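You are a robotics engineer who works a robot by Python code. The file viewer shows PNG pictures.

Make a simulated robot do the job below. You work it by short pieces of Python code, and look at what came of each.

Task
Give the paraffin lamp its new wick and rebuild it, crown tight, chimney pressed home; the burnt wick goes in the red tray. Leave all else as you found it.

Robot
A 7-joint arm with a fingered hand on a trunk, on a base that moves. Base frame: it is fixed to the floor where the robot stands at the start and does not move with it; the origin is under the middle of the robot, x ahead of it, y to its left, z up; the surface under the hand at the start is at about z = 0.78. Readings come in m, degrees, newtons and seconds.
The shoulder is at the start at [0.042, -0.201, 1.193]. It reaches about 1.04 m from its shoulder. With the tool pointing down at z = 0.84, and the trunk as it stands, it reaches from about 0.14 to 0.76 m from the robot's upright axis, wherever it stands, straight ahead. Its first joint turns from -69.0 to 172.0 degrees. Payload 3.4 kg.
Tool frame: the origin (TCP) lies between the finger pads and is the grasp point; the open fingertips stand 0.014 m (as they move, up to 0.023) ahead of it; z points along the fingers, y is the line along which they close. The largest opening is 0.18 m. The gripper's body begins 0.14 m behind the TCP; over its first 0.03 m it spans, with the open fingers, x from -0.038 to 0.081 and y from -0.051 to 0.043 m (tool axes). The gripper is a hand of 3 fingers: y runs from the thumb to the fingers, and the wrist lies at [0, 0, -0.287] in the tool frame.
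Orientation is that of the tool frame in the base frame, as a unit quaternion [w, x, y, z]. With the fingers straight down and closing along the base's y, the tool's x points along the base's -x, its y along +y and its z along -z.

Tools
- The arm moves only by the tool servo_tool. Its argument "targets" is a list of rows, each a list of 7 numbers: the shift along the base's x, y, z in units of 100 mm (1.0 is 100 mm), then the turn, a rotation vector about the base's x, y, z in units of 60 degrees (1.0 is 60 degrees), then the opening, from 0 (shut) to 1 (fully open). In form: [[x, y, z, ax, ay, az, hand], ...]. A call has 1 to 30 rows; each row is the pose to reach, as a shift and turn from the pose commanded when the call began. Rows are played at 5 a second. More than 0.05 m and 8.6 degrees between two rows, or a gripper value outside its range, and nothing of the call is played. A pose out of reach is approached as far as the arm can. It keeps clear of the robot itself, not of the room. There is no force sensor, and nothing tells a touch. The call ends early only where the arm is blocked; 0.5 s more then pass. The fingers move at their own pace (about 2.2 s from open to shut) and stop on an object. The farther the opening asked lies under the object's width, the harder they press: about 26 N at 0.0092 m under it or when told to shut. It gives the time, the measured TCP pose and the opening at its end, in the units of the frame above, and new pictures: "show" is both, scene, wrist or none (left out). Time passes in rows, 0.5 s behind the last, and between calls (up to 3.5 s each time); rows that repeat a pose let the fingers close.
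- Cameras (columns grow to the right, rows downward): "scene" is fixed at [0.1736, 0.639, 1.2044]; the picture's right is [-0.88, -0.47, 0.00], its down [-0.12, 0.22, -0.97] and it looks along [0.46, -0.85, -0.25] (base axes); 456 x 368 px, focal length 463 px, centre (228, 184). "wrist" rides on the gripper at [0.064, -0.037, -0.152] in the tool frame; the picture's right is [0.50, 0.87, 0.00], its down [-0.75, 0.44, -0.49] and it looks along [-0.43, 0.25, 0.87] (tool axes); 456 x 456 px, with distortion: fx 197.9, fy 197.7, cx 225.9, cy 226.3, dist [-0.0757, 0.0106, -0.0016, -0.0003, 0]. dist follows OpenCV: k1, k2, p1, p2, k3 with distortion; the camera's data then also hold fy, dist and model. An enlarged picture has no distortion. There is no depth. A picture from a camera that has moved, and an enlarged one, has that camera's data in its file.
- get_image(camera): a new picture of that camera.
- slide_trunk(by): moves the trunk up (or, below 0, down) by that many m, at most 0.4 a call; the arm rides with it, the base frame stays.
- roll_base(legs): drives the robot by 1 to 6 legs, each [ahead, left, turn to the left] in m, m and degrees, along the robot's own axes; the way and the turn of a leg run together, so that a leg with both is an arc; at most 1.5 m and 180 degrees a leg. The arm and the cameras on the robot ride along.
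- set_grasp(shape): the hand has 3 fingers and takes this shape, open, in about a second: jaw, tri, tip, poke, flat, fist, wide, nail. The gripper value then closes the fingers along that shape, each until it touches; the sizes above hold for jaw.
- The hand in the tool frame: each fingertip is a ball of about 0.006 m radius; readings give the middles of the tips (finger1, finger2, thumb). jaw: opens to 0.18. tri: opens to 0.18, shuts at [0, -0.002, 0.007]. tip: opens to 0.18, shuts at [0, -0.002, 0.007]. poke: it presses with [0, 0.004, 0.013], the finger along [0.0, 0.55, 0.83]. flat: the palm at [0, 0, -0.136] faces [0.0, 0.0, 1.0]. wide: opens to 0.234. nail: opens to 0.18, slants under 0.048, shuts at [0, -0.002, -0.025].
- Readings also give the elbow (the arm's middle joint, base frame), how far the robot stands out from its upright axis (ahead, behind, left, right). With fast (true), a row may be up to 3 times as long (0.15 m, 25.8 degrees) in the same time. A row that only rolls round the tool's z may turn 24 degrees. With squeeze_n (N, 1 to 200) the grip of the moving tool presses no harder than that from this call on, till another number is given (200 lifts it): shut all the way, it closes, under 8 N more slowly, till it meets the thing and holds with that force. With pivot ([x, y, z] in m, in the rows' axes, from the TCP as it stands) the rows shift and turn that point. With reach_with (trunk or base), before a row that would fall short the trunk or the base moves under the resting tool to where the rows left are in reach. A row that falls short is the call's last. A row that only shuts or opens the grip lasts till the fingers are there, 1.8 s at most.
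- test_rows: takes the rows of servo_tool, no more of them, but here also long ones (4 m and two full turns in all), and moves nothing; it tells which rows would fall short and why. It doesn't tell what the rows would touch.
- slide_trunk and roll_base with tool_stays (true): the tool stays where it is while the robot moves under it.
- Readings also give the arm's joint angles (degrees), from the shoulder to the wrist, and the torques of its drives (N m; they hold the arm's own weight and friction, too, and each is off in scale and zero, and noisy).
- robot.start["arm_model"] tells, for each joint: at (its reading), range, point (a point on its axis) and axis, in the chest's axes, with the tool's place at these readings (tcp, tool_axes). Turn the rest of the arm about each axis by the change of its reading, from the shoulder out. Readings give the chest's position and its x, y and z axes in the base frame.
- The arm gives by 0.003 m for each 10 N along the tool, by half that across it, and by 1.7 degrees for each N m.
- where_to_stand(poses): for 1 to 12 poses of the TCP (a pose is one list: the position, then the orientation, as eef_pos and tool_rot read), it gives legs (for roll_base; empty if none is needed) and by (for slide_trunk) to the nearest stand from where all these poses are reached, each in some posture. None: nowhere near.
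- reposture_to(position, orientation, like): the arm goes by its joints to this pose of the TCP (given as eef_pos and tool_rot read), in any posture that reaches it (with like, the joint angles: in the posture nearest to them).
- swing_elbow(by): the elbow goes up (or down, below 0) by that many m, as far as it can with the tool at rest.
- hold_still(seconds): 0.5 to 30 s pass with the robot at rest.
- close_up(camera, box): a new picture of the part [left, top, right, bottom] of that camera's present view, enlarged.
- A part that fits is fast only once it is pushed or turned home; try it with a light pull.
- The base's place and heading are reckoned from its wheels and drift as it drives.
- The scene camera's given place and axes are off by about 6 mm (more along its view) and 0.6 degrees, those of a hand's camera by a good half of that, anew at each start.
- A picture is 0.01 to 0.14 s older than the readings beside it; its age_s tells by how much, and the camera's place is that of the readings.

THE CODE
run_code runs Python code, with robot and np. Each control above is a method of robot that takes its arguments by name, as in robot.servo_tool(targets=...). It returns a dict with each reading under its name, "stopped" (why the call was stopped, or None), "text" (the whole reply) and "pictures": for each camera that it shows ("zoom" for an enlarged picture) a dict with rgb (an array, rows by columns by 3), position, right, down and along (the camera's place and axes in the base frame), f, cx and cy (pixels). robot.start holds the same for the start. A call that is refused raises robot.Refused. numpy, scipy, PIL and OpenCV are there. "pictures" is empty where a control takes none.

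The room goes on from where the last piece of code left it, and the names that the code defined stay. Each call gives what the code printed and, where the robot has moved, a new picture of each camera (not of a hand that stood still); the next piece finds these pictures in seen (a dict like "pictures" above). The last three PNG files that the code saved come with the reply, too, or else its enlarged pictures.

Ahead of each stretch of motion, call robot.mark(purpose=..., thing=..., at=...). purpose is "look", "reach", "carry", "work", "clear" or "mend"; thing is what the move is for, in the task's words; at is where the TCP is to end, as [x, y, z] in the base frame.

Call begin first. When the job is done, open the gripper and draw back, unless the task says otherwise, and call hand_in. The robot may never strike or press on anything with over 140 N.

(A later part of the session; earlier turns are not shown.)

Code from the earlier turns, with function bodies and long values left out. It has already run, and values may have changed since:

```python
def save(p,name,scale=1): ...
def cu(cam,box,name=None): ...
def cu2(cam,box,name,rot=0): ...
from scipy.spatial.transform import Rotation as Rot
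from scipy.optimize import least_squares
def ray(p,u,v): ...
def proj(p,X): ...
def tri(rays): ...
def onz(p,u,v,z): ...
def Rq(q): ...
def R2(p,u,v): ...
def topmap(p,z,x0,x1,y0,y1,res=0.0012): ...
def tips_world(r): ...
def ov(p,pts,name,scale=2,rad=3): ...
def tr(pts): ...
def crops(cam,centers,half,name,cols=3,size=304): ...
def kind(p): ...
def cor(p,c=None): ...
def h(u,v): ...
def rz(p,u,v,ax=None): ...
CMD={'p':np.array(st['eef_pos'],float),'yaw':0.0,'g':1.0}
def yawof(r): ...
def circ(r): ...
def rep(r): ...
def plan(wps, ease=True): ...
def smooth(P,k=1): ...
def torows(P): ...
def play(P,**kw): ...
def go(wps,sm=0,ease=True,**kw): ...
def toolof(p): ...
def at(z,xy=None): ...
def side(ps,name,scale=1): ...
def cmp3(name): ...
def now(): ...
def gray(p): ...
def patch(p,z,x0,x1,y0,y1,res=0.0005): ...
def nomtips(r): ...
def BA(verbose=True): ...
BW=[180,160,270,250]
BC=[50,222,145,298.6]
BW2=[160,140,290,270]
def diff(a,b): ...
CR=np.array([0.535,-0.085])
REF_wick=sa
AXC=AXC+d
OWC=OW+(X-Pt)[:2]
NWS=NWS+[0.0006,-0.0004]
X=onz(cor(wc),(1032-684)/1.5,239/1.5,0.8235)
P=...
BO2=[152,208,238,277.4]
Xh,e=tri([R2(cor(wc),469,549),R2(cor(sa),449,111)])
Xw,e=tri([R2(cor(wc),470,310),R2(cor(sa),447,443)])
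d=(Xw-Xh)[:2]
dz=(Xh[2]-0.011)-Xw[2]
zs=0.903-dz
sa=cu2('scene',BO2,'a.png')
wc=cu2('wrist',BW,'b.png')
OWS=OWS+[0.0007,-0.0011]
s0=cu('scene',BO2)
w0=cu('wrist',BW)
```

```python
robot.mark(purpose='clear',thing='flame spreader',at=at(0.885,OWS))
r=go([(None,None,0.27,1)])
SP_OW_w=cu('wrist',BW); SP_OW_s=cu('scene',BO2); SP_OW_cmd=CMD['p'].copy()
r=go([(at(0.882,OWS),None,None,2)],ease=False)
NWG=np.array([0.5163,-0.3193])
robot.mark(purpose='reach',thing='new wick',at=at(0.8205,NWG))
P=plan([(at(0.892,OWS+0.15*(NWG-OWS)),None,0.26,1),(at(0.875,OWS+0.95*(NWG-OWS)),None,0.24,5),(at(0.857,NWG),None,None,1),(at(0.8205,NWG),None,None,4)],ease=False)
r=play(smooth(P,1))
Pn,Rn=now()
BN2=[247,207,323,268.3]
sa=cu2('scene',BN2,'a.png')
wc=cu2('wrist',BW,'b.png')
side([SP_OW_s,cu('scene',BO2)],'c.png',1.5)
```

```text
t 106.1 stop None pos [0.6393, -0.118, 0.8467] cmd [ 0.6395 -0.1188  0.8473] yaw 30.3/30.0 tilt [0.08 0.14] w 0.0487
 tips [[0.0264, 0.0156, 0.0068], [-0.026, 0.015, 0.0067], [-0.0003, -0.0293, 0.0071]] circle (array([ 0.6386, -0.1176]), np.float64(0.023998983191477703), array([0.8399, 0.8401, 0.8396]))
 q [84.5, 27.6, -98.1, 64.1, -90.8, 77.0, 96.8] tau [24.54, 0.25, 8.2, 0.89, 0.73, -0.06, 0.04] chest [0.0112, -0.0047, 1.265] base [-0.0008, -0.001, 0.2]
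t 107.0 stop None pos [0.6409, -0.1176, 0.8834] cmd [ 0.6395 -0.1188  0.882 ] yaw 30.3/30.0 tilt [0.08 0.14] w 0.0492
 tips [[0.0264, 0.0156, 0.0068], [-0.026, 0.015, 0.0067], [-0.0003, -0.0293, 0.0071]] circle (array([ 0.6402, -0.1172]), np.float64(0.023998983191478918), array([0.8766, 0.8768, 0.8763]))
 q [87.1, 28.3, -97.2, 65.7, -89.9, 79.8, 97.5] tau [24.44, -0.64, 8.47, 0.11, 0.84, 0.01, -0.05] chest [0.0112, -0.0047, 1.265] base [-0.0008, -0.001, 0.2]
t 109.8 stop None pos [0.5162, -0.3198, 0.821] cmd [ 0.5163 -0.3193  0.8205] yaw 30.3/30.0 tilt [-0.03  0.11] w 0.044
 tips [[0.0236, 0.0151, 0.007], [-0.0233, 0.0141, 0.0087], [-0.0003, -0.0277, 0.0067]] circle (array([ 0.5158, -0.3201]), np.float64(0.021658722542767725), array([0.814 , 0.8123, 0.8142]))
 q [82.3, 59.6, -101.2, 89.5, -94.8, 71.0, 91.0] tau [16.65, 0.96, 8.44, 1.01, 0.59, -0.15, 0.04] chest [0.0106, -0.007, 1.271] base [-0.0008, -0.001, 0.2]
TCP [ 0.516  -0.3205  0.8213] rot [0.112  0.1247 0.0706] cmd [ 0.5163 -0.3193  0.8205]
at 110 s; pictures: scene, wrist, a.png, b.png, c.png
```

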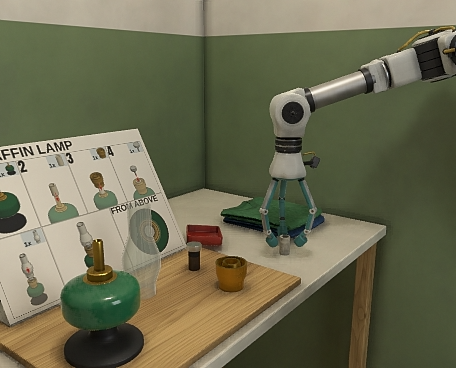

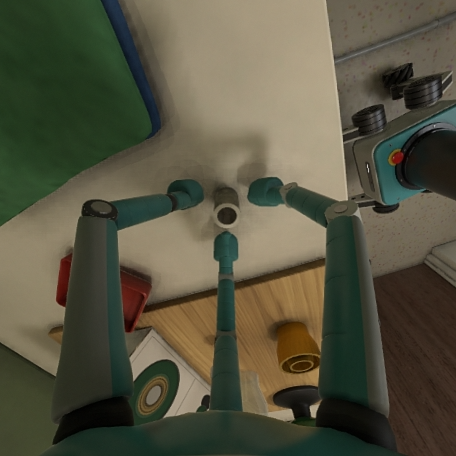

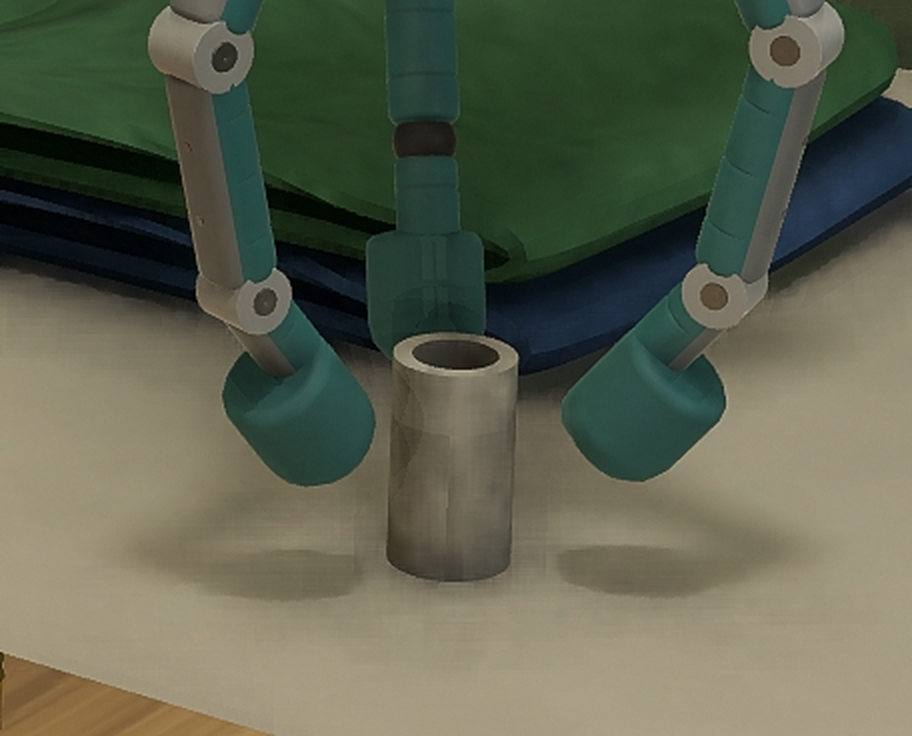

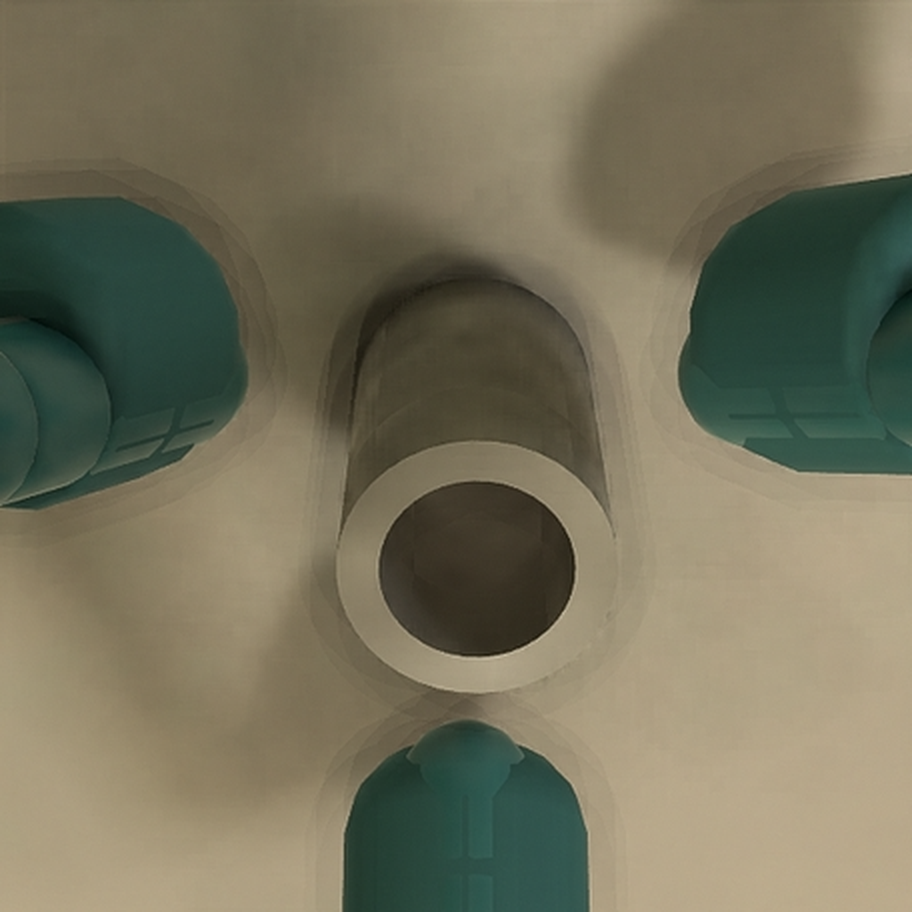

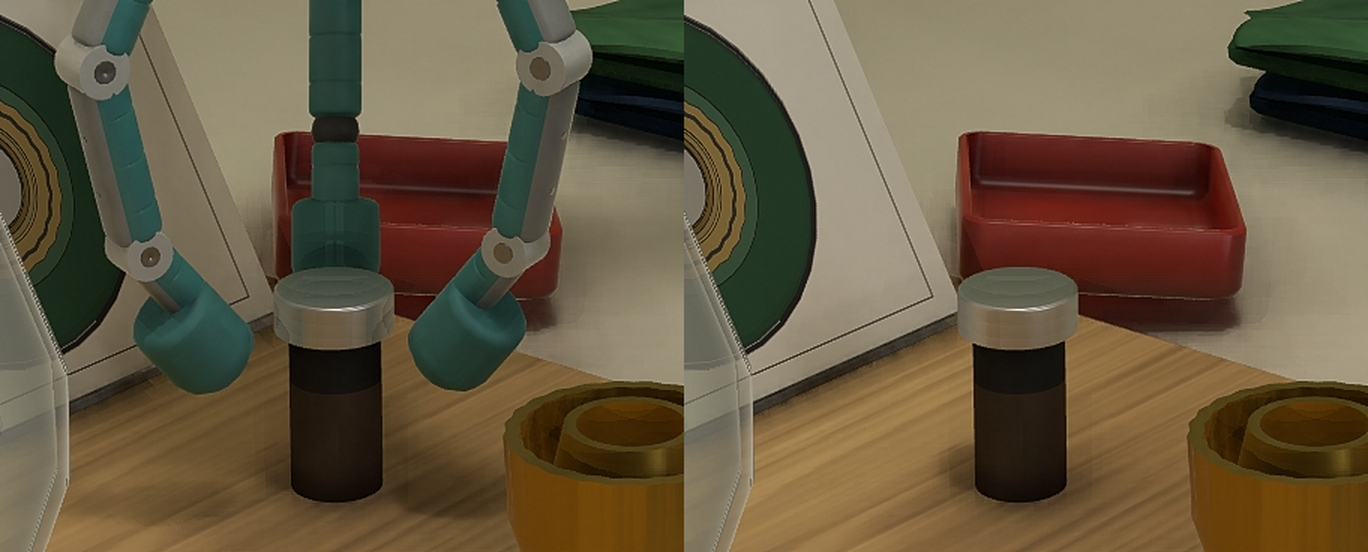

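```python
NWG=NWG+[-0.0008,0.0005]
r=go([(at(0.8205,NWG),None,0.17,2),(None,None,0.0,1)],squeeze_n=10)
Pn,Rn=now()
sa=cu2('scene',BN2,'a.png')
wc=cu2('wrist',BW,'b.png')
```

```text
t 111.9 stop None pos [0.5173, -0.3194, 0.8216] cmd [ 0.5155 -0.3188  0.8205] yaw 30.3/30.0 tilt [0.08 0.14] w 0.027
 tips [[0.0135, 0.0068, 0.006], [-0.0117, 0.0077, 0.0065], [-0.0001, -0.0181, 0.0066]] circle (array([ 0.518 , -0.3216]), np.float64(0.009817927120861243), array([0.8156, 0.8151, 0.815 ]))
 q [82.3, 59.7, -101.2, 89.7, -94.9, 71.0, 91.2] tau [17.27, 1.73, 8.48, 1.2, 0.71, -0.05, 0.02] chest [0.0106, -0.007, 1.271] base [-0.0008, -0.001, 0.2]
TCP [ 0.5162 -0.3199  0.8214] rot [ 0.1914 -0.1011  0.1512] cmd [ 0.5155 -0.3188  0.8205]
at 112 s; pictures: scene, wrist, a.png, b.png
```

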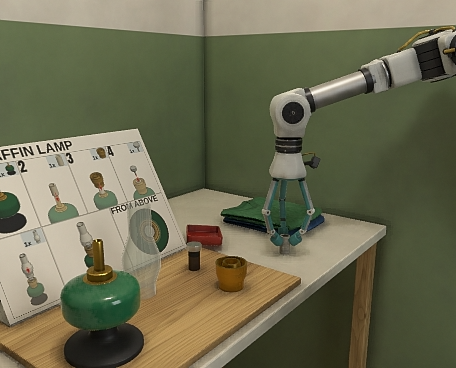

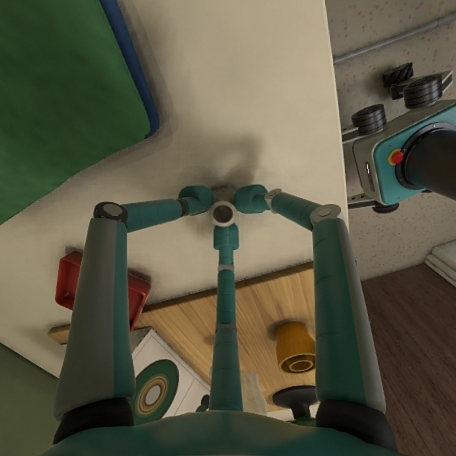

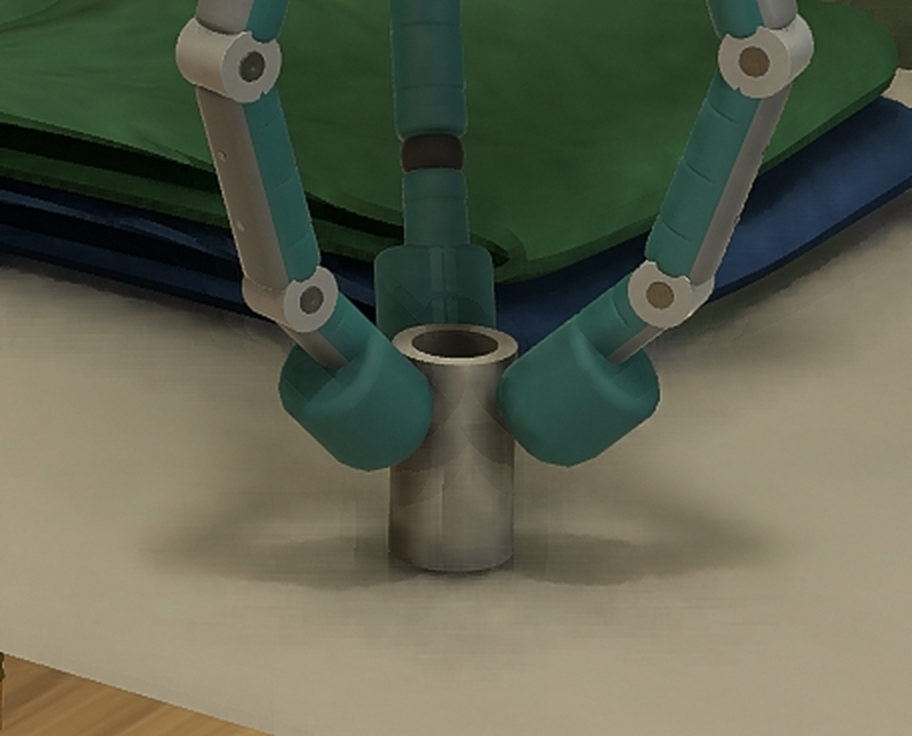

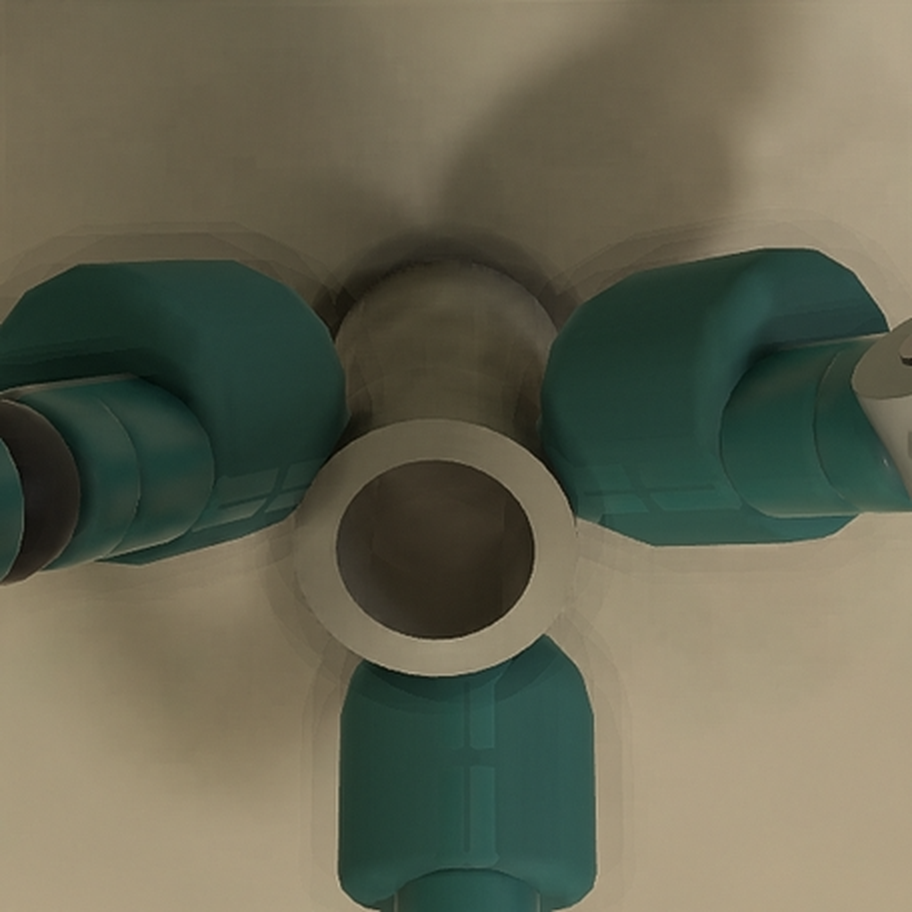

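```python
robot.mark(purpose='carry',thing='new wick',at=at(0.96,AXC))
tgt=np.array([0.6113,0.1785])-np.array([0.001,-0.0025])
P=plan([(at(0.85,NWG),None,None,3),(at(0.92,[0.522,-0.27]),None,None,3),(at(1.01,[0.555,-0.05]),None,None,6),(at(1.04,[0.59,0.12]),None,None,4),(at(1.04,tgt),None,None,3),(at(1.022,tgt),None,None,3)],ease=False)
r=play(smooth(P,1))
Pn,Rn=now()
BI=[52,190,140,261]
sa=cu2('scene',BI,'a.png')
wc=cu2('wrist',[185,155,265,245],'b.png')
```

```text
t 117.1 stop None pos [0.61, 0.1821, 1.0238] cmd [0.6103 0.181  1.022 ] yaw 30.3/30.0 tilt [0.08 0.14] w 0.0259
 tips [[0.0119, 0.0062, 0.0052], [-0.0122, 0.0057, 0.0058], [0.0002, -0.0187, 0.0068]] circle (array([0.6117, 0.1791]), np.float64(0.009272238603073496), array([1.0186, 1.018 , 1.017 ]))
 q [97.1, -9.0, -93.4, 40.5, -83.2, 91.2, 109.2] tau [23.93, 0.88, 6.54, -0.45, 0.77, -0.1, 0.01] chest [0.0129, -0.0022, 1.2657] base [-0.0008, -0.001, 0.2]
TCP [0.6104 0.1818 1.0225] rot [ 0.0807 -0.0133  0.135 ] cmd [0.6103 0.181  1.022 ]
at 117 s; pictures: scene, wrist, a.png, b.png
```

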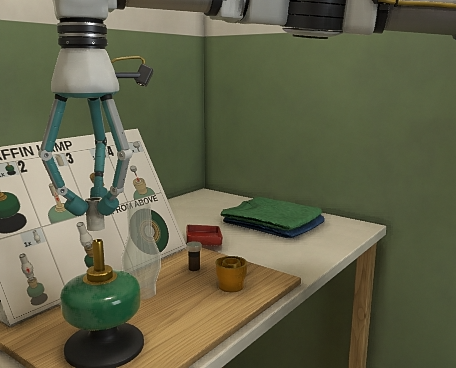

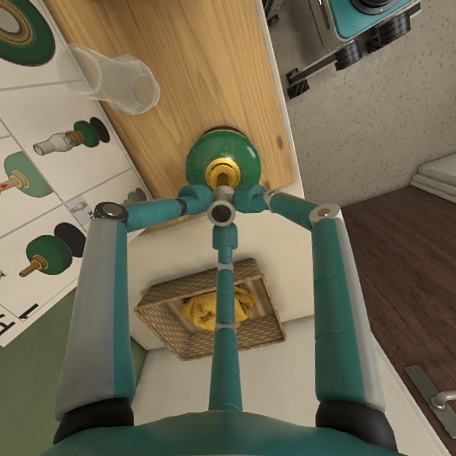

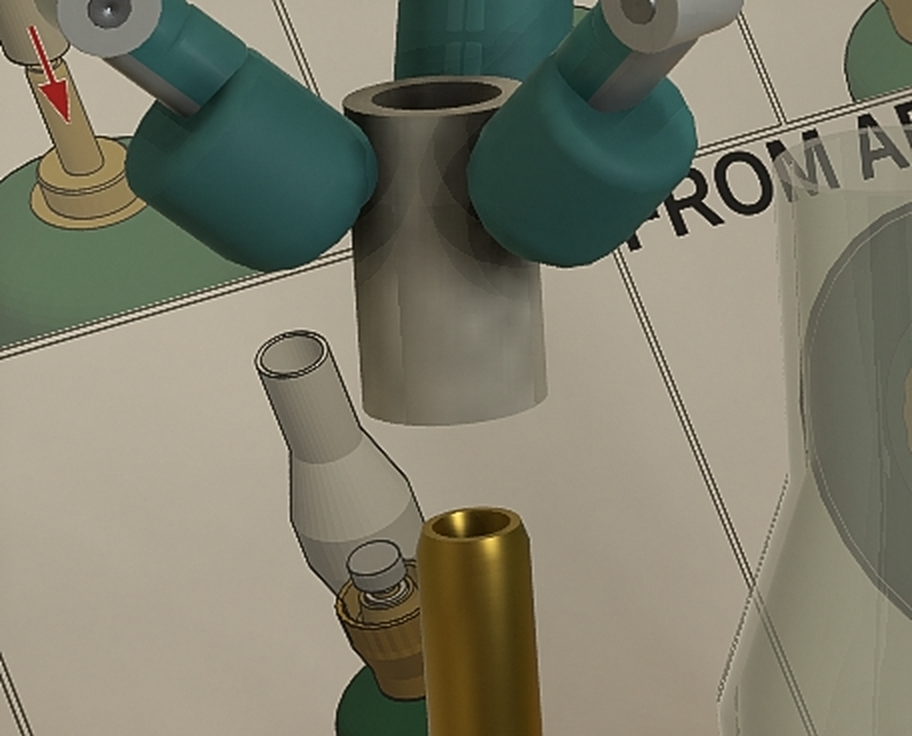

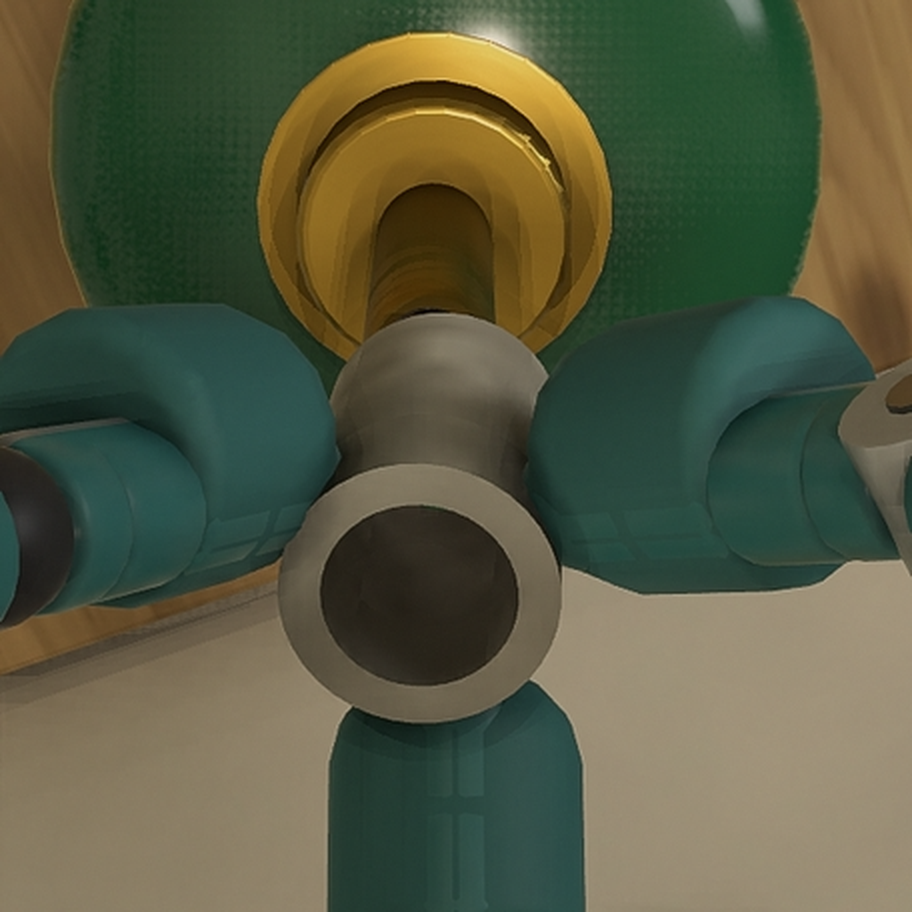

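```python
def circ_res(p,uv,C,a,rad):
    e1=np.cross(a,[1,0,0.]); e1/=np.linalg.norm(e1); e2=np.cross(a,e1)
    t=np.linspace(0,2*np.pi,721); Q=proj(cor(p),C+rad*(np.outer(np.cos(t),e1)+np.outer(np.sin(t),e2)))
    out=[]
    for u,v in uv:
        q=np.array(h(u,v)); i=np.argmin(((Q[:-1]-q)**2).sum(1)); tg=Q[i+1]-Q[i-1 if i else -2]; tg/=np.linalg.norm(tg)
        out.append(tg[0]*(q-Q[i])[1]-tg[1]*(q-Q[i])[0])
    return out
def fitcyl(data,X0):
    # data: (pic, points, depth below top, radius)
    def res(x):
        a=np.array([x[3],x[4],1]);a/=np.linalg.norm(a)
        return np.concatenate([circ_res(p,uv,x[:3]-a*d,a,rad) for p,uv,d,rad in data])
    s=least_squares(res,np.r_[X0,0,0],x_scale=[.001]*3+[.02]*2,diff_step=None)
    a=np.array([s.x[3],s.x[4],1]);a/=np.linalg.norm(a)
    print('rms',np.sqrt((s.fun**2).mean()),np.round(s.fun,1))
    return s.x[:3],a
Ct,a=fitcyl([(wc,[(321,596),(518,594),(420,505),(420,686)],0,0.0083),(wc,[(278,594),(561,593),(420,464),(420,722)],0,0.0119),(wc,[(440,313),(400,320),(480,318),(360,347),(520,340),(340,378),(545,370)],0.042,0.0119),(sa,[(372,100),(501,91),(436,82),(438,110)],0,0.0083),(sa,[(343,103)],0,0.0119),(sa,[(364,412),(548,398),(440,425),(500,418)],0.042,0.0119)],[0.612,0.178,1.027])
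print('top',Ct,'bottom',Ct-0.042*a,'tilt deg',np.degrees(a[:2]))
print('flange',onz(cor(wc),*h(435,210),0.909),'collar',onz(cor(wc),*h(433,243),0.9205),'tube scene',rz(sa,*h(473,524),ax=np.array([0.6113,0.1787])))
ov(cor(wc),np.array([[0.6113+rr*np.cos(t),0.1787+rr*np.sin(t),z] for rr,z in[(0.024,0.909),(0.0075,0.9205)] for t in np.linspace(0,6.28,24)]),'b.png',rad=2)
```

```text
rms 1.0198601033991734 [-0.2  0.5  1.1 -0.1  0.1  0.6  1.1 -0.4  0.5  0.8  0.9  0.3  0.7 -0.5  0.2  1.8 -1.6  0.6 -0.1  2.   2.  -1.3 -1.3 -1.4]
top [0.6125 0.1785 1.0255] bottom [0.6111 0.1802 0.9835] tilt deg [ 1.8554 -2.2535]
flange [0.6113 0.1773 0.909 ] collar [0.612  0.1783 0.9205] tube scene (-0.0003, 0.9655)
at 117 s; pictures: b.png
```

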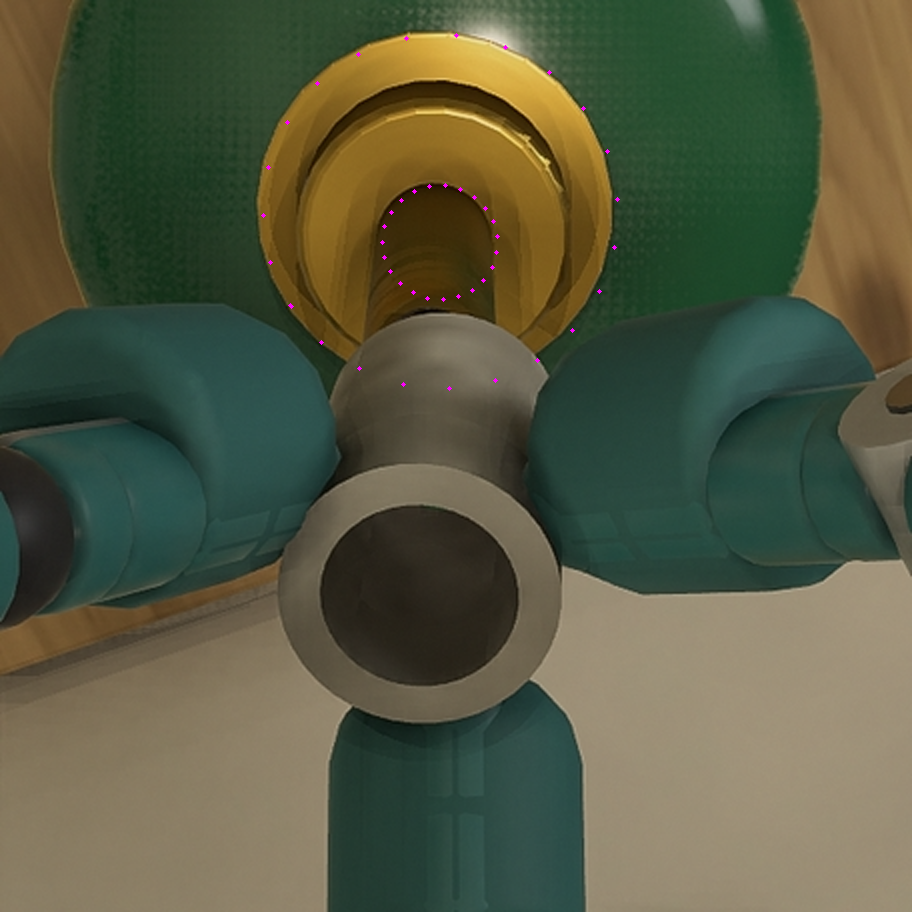

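```python
CMD['tilt']=np.zeros(2)
def cur(): return np.r_[CMD['p'],CMD['yaw'],CMD['g'],CMD['tilt']]
def plan(wps,ease=False):
    c=cur(); out=[]
    for w in wps:
        p,y,g,n=w[:4]; t=c.copy()
        if p is not None: t[:3]=p
        if y is not None: t[3]=y
        if g is not None: t[4]=g
        if len(w)>4: t[5:7]=w[4]
        for i in range(1,n+1):
            s=i/n
            if ease: s=0.5*s+0.5*(3*s*s-2*s**3)
            out.append(c+(t-c)*s)
        c=t
    return np.array(out)
def smooth(P,k=1):
    P=np.vstack([cur(),P]); ix=[0,1,2,3,5,6]
    for _ in range(k): P[1:-1,ix]=0.25*P[:-2,ix]+0.5*P[1:-1,ix]+0.25*P[2:,ix]
    return P[1:]
def Rof(q): return Rot.from_rotvec([q[5],q[6],0],degrees=True)*Rot.from_euler('z',q[3],degrees=True)
def torows(P):
    c=cur(); rows=[]
    for q in P:
        if np.abs(q[5:7]).max()<1e-9 and np.abs(c[5:7]).max()<1e-9: rv=[0,0,q[3]-c[3]]
        else: rv=(Rof(q)*Rof(c).inv()).as_rotvec(degrees=True)
        rows.append([float(x) for x in [*((q[:3]-c[:3])*10),*(np.array(rv)/60),np.clip(q[4],0,1)]])
    return rows
def play(P,**kw):
    for i in range(0,len(P),30):
        Q=P[i:i+30]
        r=robot.servo_tool(targets=torows(Q),**kw)
        CMD['p']=Q[-1,:3].copy();CMD['yaw']=float(Q[-1,3]);CMD['g']=float(Q[-1,4]);CMD['tilt']=Q[-1,5:7].copy()
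        rep(r)
        if r['stopped']: print(r['text']); break
    return r
def go(wps,ease=False,**kw): return play(plan(wps,ease),**kw)
def aim(Cb,a,Pt,target):
    # new CMD position and tilt that put point Cb (on an axis a) at target with the axis upright
    rv=np.cross(a,[0,0,1]); Rr=Rot.from_rotvec(rv)
    Pnew=np.array(target)-Rr.apply(Cb-Pt)
    return CMD['p']+(Pnew-Pt), CMD['tilt']+np.degrees(rv[:2])
Pt,Rt=toolof(wc)
pc,tl=aim(Ct-0.042*a,a,Pt,[0.6118,0.1783,0.970]); print(pc,tl)
r=go([(pc,None,None,3,tl)])
Pn,Rn=now()
BI=[52,198,140,269]; BW3=[185,155,265,245]
sa=cu2('scene',BI,'a.png')
wc=cu2('wrist',BW3,'b.png')
```

```text
[0.6097 0.1806 1.0083] [-2.2535 -1.8554]
t 118.0 stop None pos [0.6102, 0.1819, 1.0104] cmd [0.6097 0.1806 1.0083] yaw 30.2/30.0 tilt [ 1.79 -2.25] w 0.0257
 tips [[0.0119, 0.0062, 0.0052], [-0.0122, 0.0057, 0.0058], [0.0002, -0.0187, 0.0068]] circle (array([0.6121, 0.1787]), np.float64(0.009286687337733825), array([1.0048, 1.0044, 1.0045]))
 q [96.9, -9.6, -95.1, 41.8, -84.9, 90.5, 111.0] tau [24.06, 0.29, 6.22, -0.52, 0.62, -0.16, 0.05] chest [0.0128, -0.0019, 1.2657] base [-0.0008, -0.001, 0.2]
TCP [0.61   0.1813 1.009 ] rot [-2.2213 -1.77    0.1179] cmd [0.6097 0.1806 1.0083]
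at 118 s; pictures: scene, wrist, a.png, b.png
```

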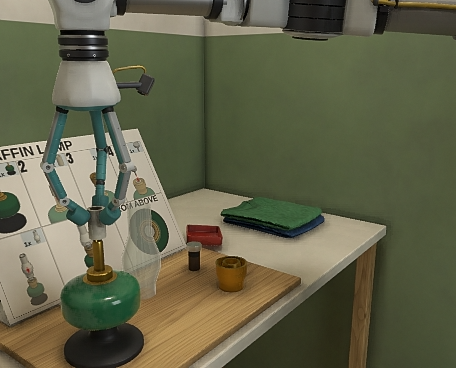

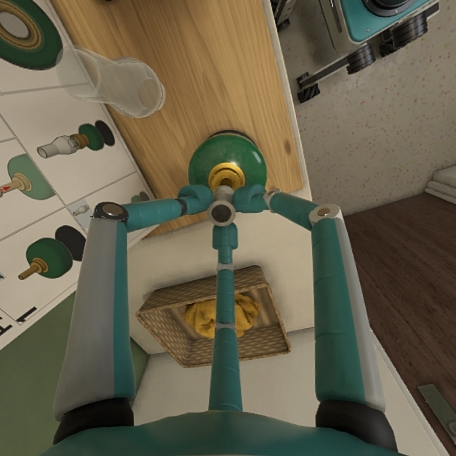

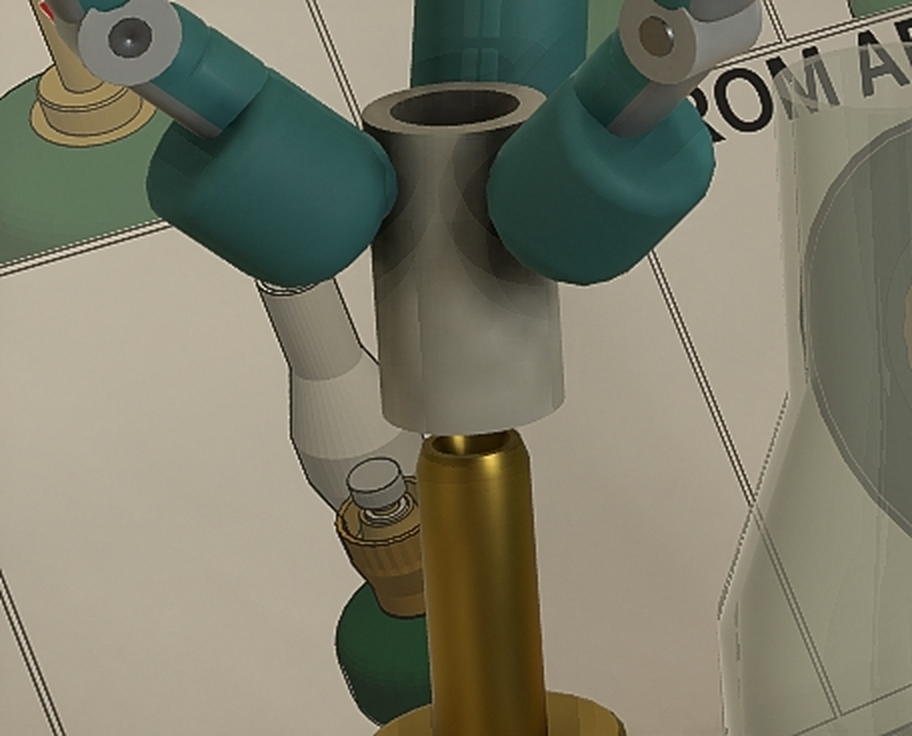

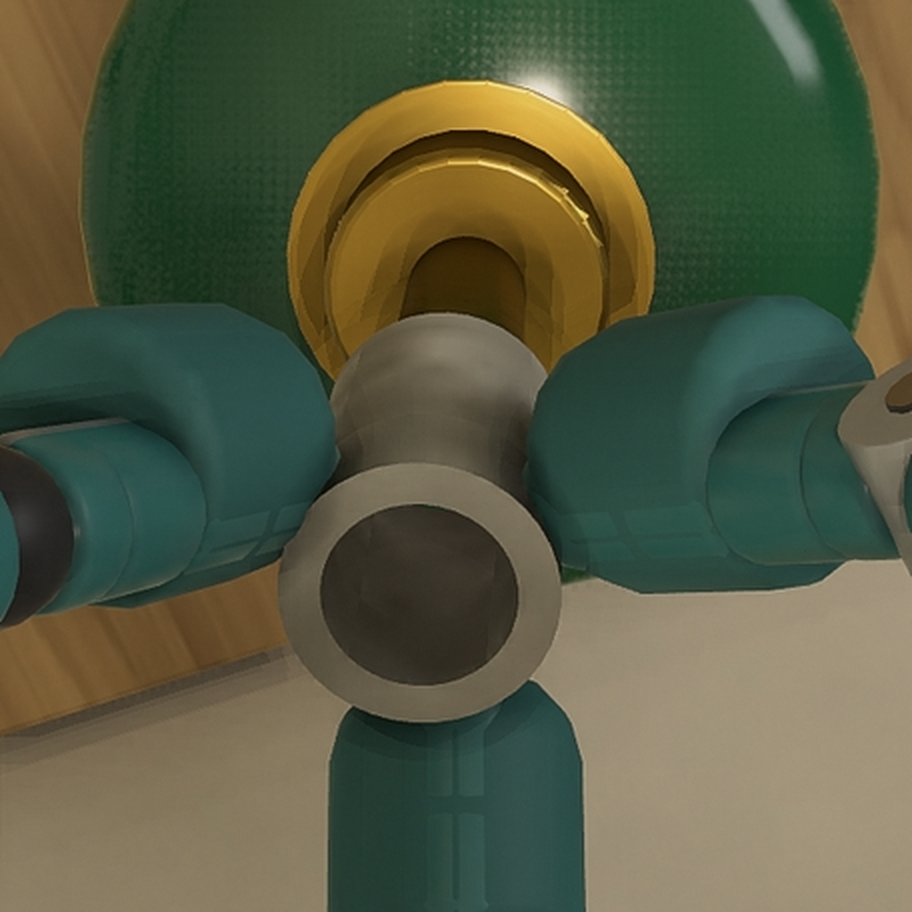

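```python
WP=[([(321,596),(518,594),(420,504),(420,685)],0,0.0083),([(278,594),(561,593),(420,463),(420,722)],0,0.0119),([(440,313),(400,320),(480,318),(360,347),(520,340),(340,378),(545,370)],0.042,0.0119)]
Ct,a=fitcyl([(wc,*w) for w in WP]+[(sa,[(391,112),(519,103),(454,90),(456,125)],0,0.0083),(sa,[(362,114)],0,0.0119),(sa,[(383,413),(565,397),(462,434),(520,425)],0.042,0.0119)],[0.612,0.178,1.012])
Cb=Ct-0.042*a
print('top',Ct,'bottom',Cb,'tilt deg',np.degrees(a[:2]))
def fitflange(wp,pts,sp,spt):
    def res(x): return np.r_[circ_res(wp,pts,np.r_[x[:2],0.9088],np.array([0,0,1.]),x[2]),(proj(cor(sp),np.r_[x[:2],x[3]])[0]-h(*spt))*2]
    s=least_squares(res,[0.6115,0.1785,0.024,0.9655],x_scale=.001); print('axis',s.x,np.round(s.fun,1)); return s.x[:2]
axn=fitflange(wc,[(287,268),(655,262),(472,81),(340,139),(600,132)],sa,(473,443))
print('offset',axn-Cb[:2],axn-Ct[:2])
```

```text
rms 0.3099949533255694 [-0.1  0.1  0.3  0.2  0.1  0.1  0.1  0.3 -0.   0.4  0.3  0.1  0.1 -0.5 -0.3 -0.2 -0.3 -0.6  0.5  0.1  0.1 -0.3 -0.5 -0.6]
top [0.6117 0.1778 1.0125] bottom [0.6117 0.1779 0.9705] tilt deg [-0.0151 -0.1623]
axis [0.6118 0.1787 0.0238 0.9651] [ 1.5 -0.1 -0.4 -1.3  0.3 -0.6  0. ]
offset [0.0001 0.0008] [0.0001 0.0009]
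at 118 s; pictures: none, as the robot has not moved
```

```python
robot.mark(purpose='work',thing='new wick',at=[0.6098,0.1812,0.958])
pw=CMD['p'][:2]+[0.0001,0.0006]
r=go([(at(1.006,pw),None,None,1),(at(0.992,pw),None,None,4)])
sa=cu2('scene',[52,205,140,276],'a.png')
wc=cu2('wrist',BW3,'b.png')
```

```text
t 119.9 stop None pos [0.6113, 0.181, 0.994] cmd [0.6098 0.1812 0.992 ] yaw 30.2/30.0 tilt [ 1.79 -2.25] w 0.0257
 tips [[0.0119, 0.0062, 0.0052], [-0.0122, 0.0057, 0.0058], [0.0002, -0.0187, 0.0068]] circle (array([0.6132, 0.1778]), np.float64(0.009286687337738138), array([0.9884, 0.988 , 0.9881]))
 q [95.6, -9.6, -95.7, 41.9, -85.5, 89.3, 111.1] tau [23.5, 0.49, 6.09, -0.34, 0.62, -0.12, 0.07] chest [0.0128, -0.0021, 1.2657] base [-0.0008, -0.001, 0.2]
at 120 s; pictures: scene, wrist, a.png, b.png
```

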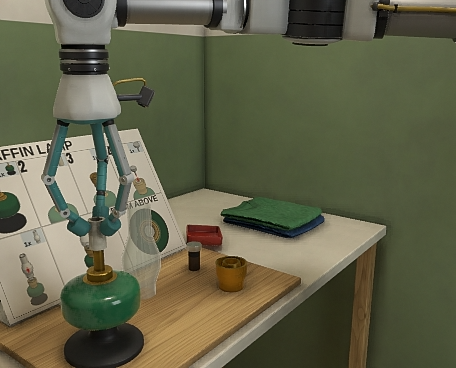

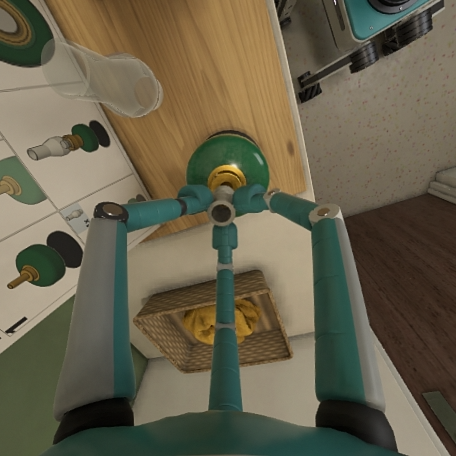

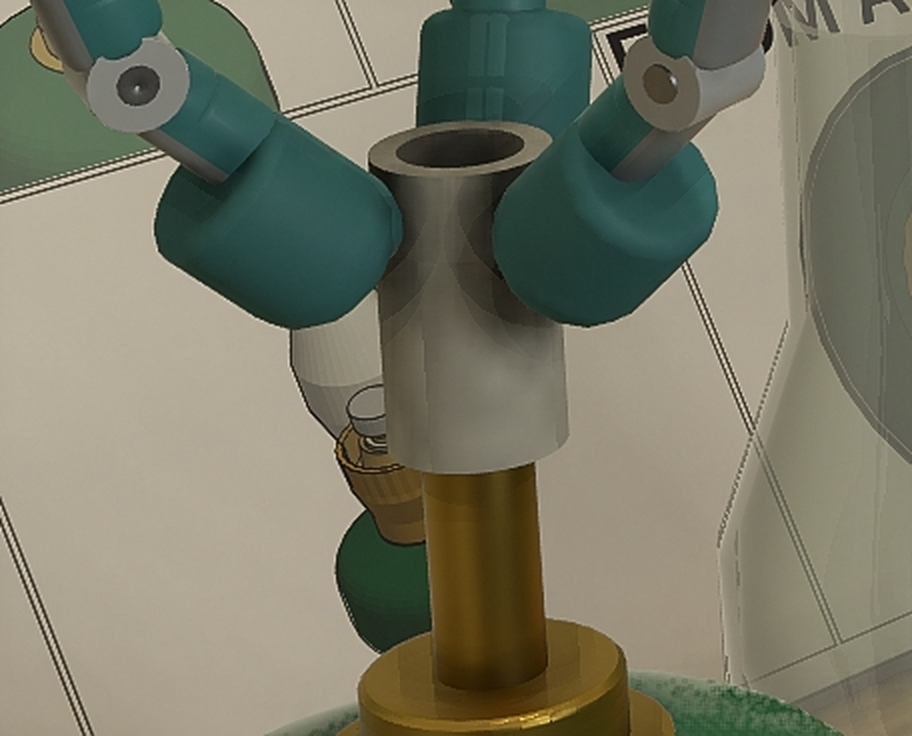

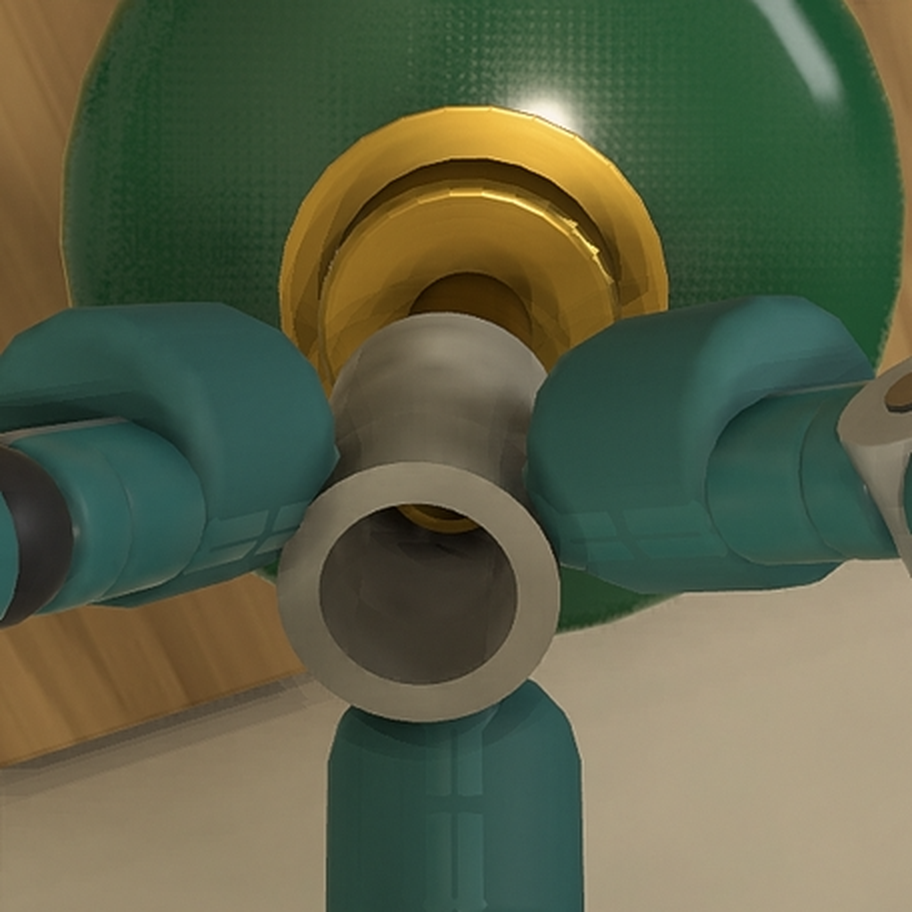

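```python
pw=pw+[-0.0006,0.0003]
r=go([(at(0.964,pw),None,None,5),(at(0.957,pw),None,None,3)])
sa=cu('scene',BC); side([REF_wick,sa],'a.png',1.5)
wc=cu2('wrist',BW3,'b.png')
```

```text
t 122.1 stop None pos [0.6087, 0.1821, 0.9603] cmd [0.6092 0.1815 0.957 ] yaw 30.2/30.0 tilt [ 1.87 -2.11] w 0.0255
 tips [[0.0119, 0.0062, 0.0052], [-0.0118, 0.006, 0.0054], [0.0002, -0.0187, 0.0068]] circle (array([0.6105, 0.1788]), np.float64(0.009248470520995087), array([0.9547, 0.9547, 0.9544]))
 q [92.9, -9.6, -96.9, 42.1, -86.7, 86.7, 111.5] tau [20.6, -0.77, 4.9, -0.19, 0.43, 0.26, 0.01] chest [0.0119, -0.0003, 1.2661] base [-0.0008, -0.001, 0.2]
at 122 s; pictures: scene, wrist, a.png, b.png
```

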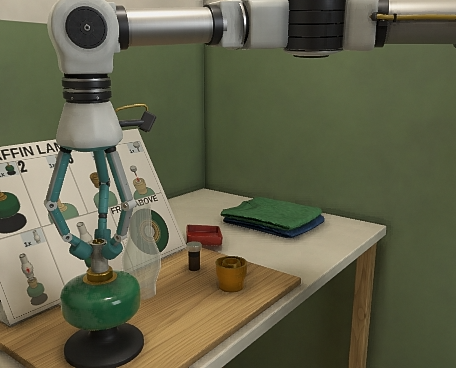

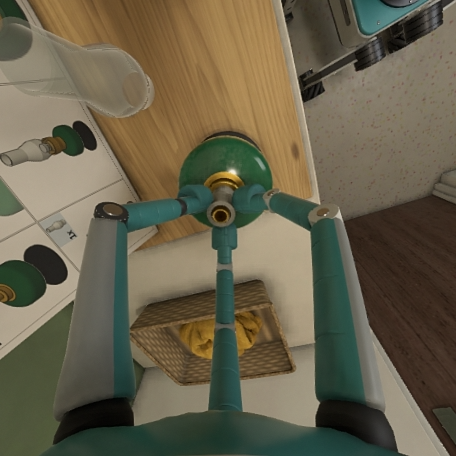

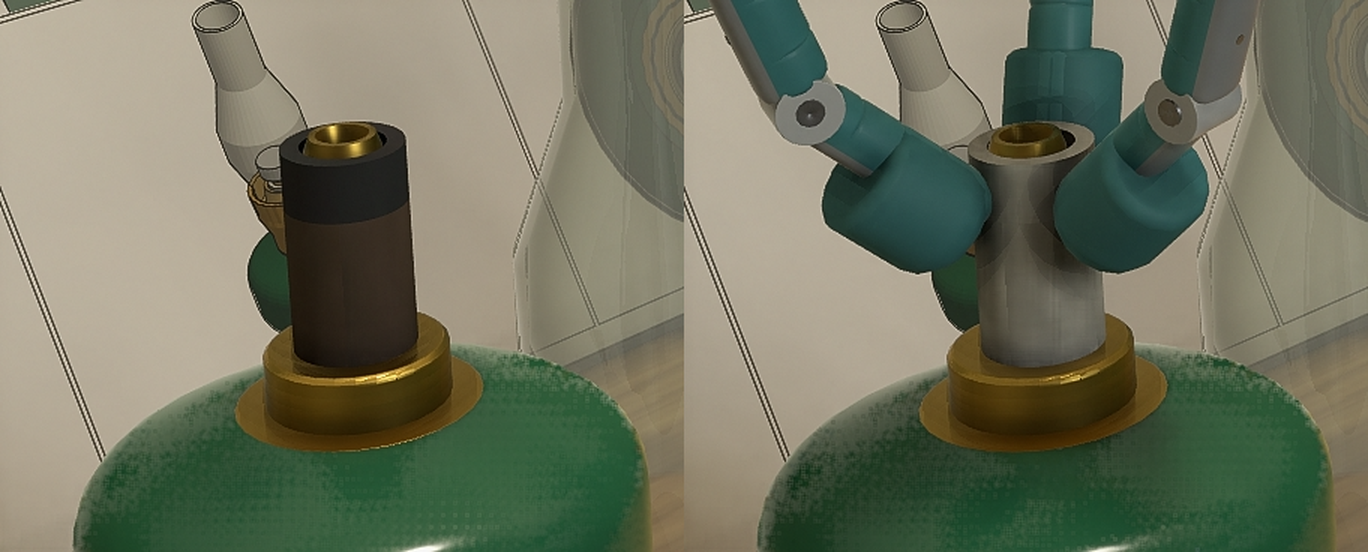

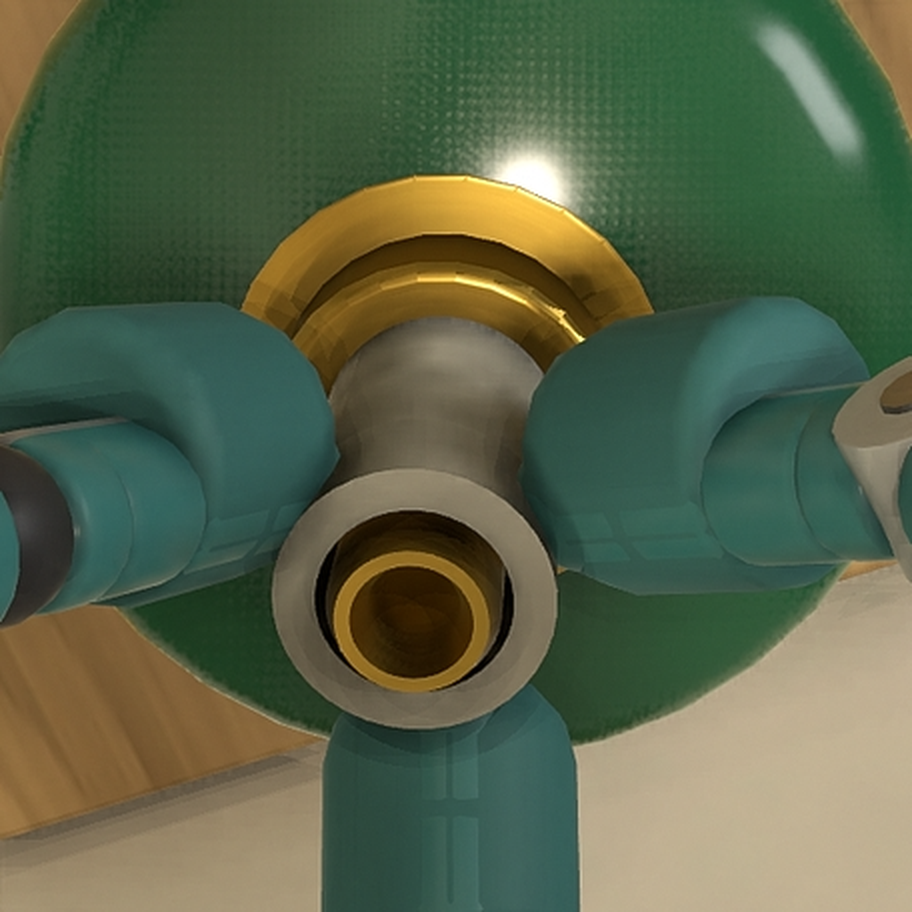

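```python
robot.mark(purpose='clear',thing='new wick',at=at(1.0,pw))
r=go([(None,None,0.27,1)])
r=go([(at(0.998,pw),None,None,2)])
sa=cu('scene',BC); side([REF_wick,sa],'c.png',1.5); REF_new=sa
CRG=CR+[-0.0008,0.0003]
robot.mark(purpose='reach',thing='crown',at=at(0.846,CRG))
P=plan([(at(1.012,[0.595,0.15]),44,0.3,2,[-1,-1]),(at(0.995,[0.55,0.03]),76,0.38,4,[0,0]),(at(0.915,CRG+[0,0.01]),108,0.43,4),(at(0.885,CRG),120,None,2),(at(0.846,CRG),None,None,3)])
r=play(smooth(P,1))
Pn,Rn=now()
BCR=[185,230,275,302.6]
sa=cu2('scene',BCR,'a.png')
wc=cu2('wrist',BW2,'b.png')
```

```text
t 123.5 stop None pos [0.6095, 0.1803, 0.9574] cmd [0.6092 0.1815 0.957 ] yaw 30.2/30.0 tilt [ 1.79 -2.25] w 0.0475
 tips [[0.0267, 0.0152, 0.0074], [-0.0258, 0.0143, 0.0072], [-0.0001, -0.0299, 0.0072]] circle (array([0.6091, 0.1798]), np.float64(0.024026923185544204), array([0.9491, 0.9497, 0.9517]))
 q [92.8, -9.5, -97.0, 42.3, -86.7, 86.6, 111.5] tau [24.63, -0.22, 6.9, -0.49, 0.71, -0.07, -0.01] chest [0.0124, -0.0012, 1.2663] base [-0.0008, -0.001, 0.2]
t 124.5 stop None pos [0.6095, 0.1821, 0.9999] cmd [0.6092 0.1815 0.998 ] yaw 30.2/30.0 tilt [ 1.76 -2.14] w 0.0478
 tips [[0.0267, 0.0152, 0.0074], [-0.0258, 0.0143, 0.0072], [-0.0001, -0.0299, 0.0072]] circle (array([0.609 , 0.1816]), np.float64(0.02402826266685839), array([0.9916, 0.9922, 0.9941]))
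 q [96.1, -9.6, -95.4, 41.9, -85.3, 89.7, 111.1] tau [24.41, -0.45, 6.71, -0.71, 0.83, 0.01, -0.02] chest [0.0125, -0.0012, 1.2663] base [-0.0008, -0.001, 0.2]
t 128.1 stop None pos [0.5347, -0.0846, 0.8475] cmd [ 0.5342 -0.0847  0.846 ] yaw 120.2/120.0 tilt [-0.1   0.06] w 0.0766
 tips [[0.0379, 0.0221, 0.0067], [-0.0393, 0.0219, 0.0075], [-0.0005, -0.0442, 0.0066]] circle (array([ 0.5342, -0.0841]), np.float64(0.03835417494993616), array([0.8408, 0.8401, 0.8409]))
 q [84.0, 32.9, -99.5, 87.1, -95.7, 76.4, 25.1] tau [21.6, 0.25, 8.45, 1.5, 0.62, -0.17, 0.06] chest [0.0116, -0.0048, 1.2713] base [-0.0008, -0.001, 0.2]
TCP [ 0.5352 -0.0864  0.8451] rot [-0.0883  0.044   0.0782] cmd [ 0.5342 -0.0847  0.846 ]
at 128 s; pictures: scene, wrist, c.png, a.png, b.png
```

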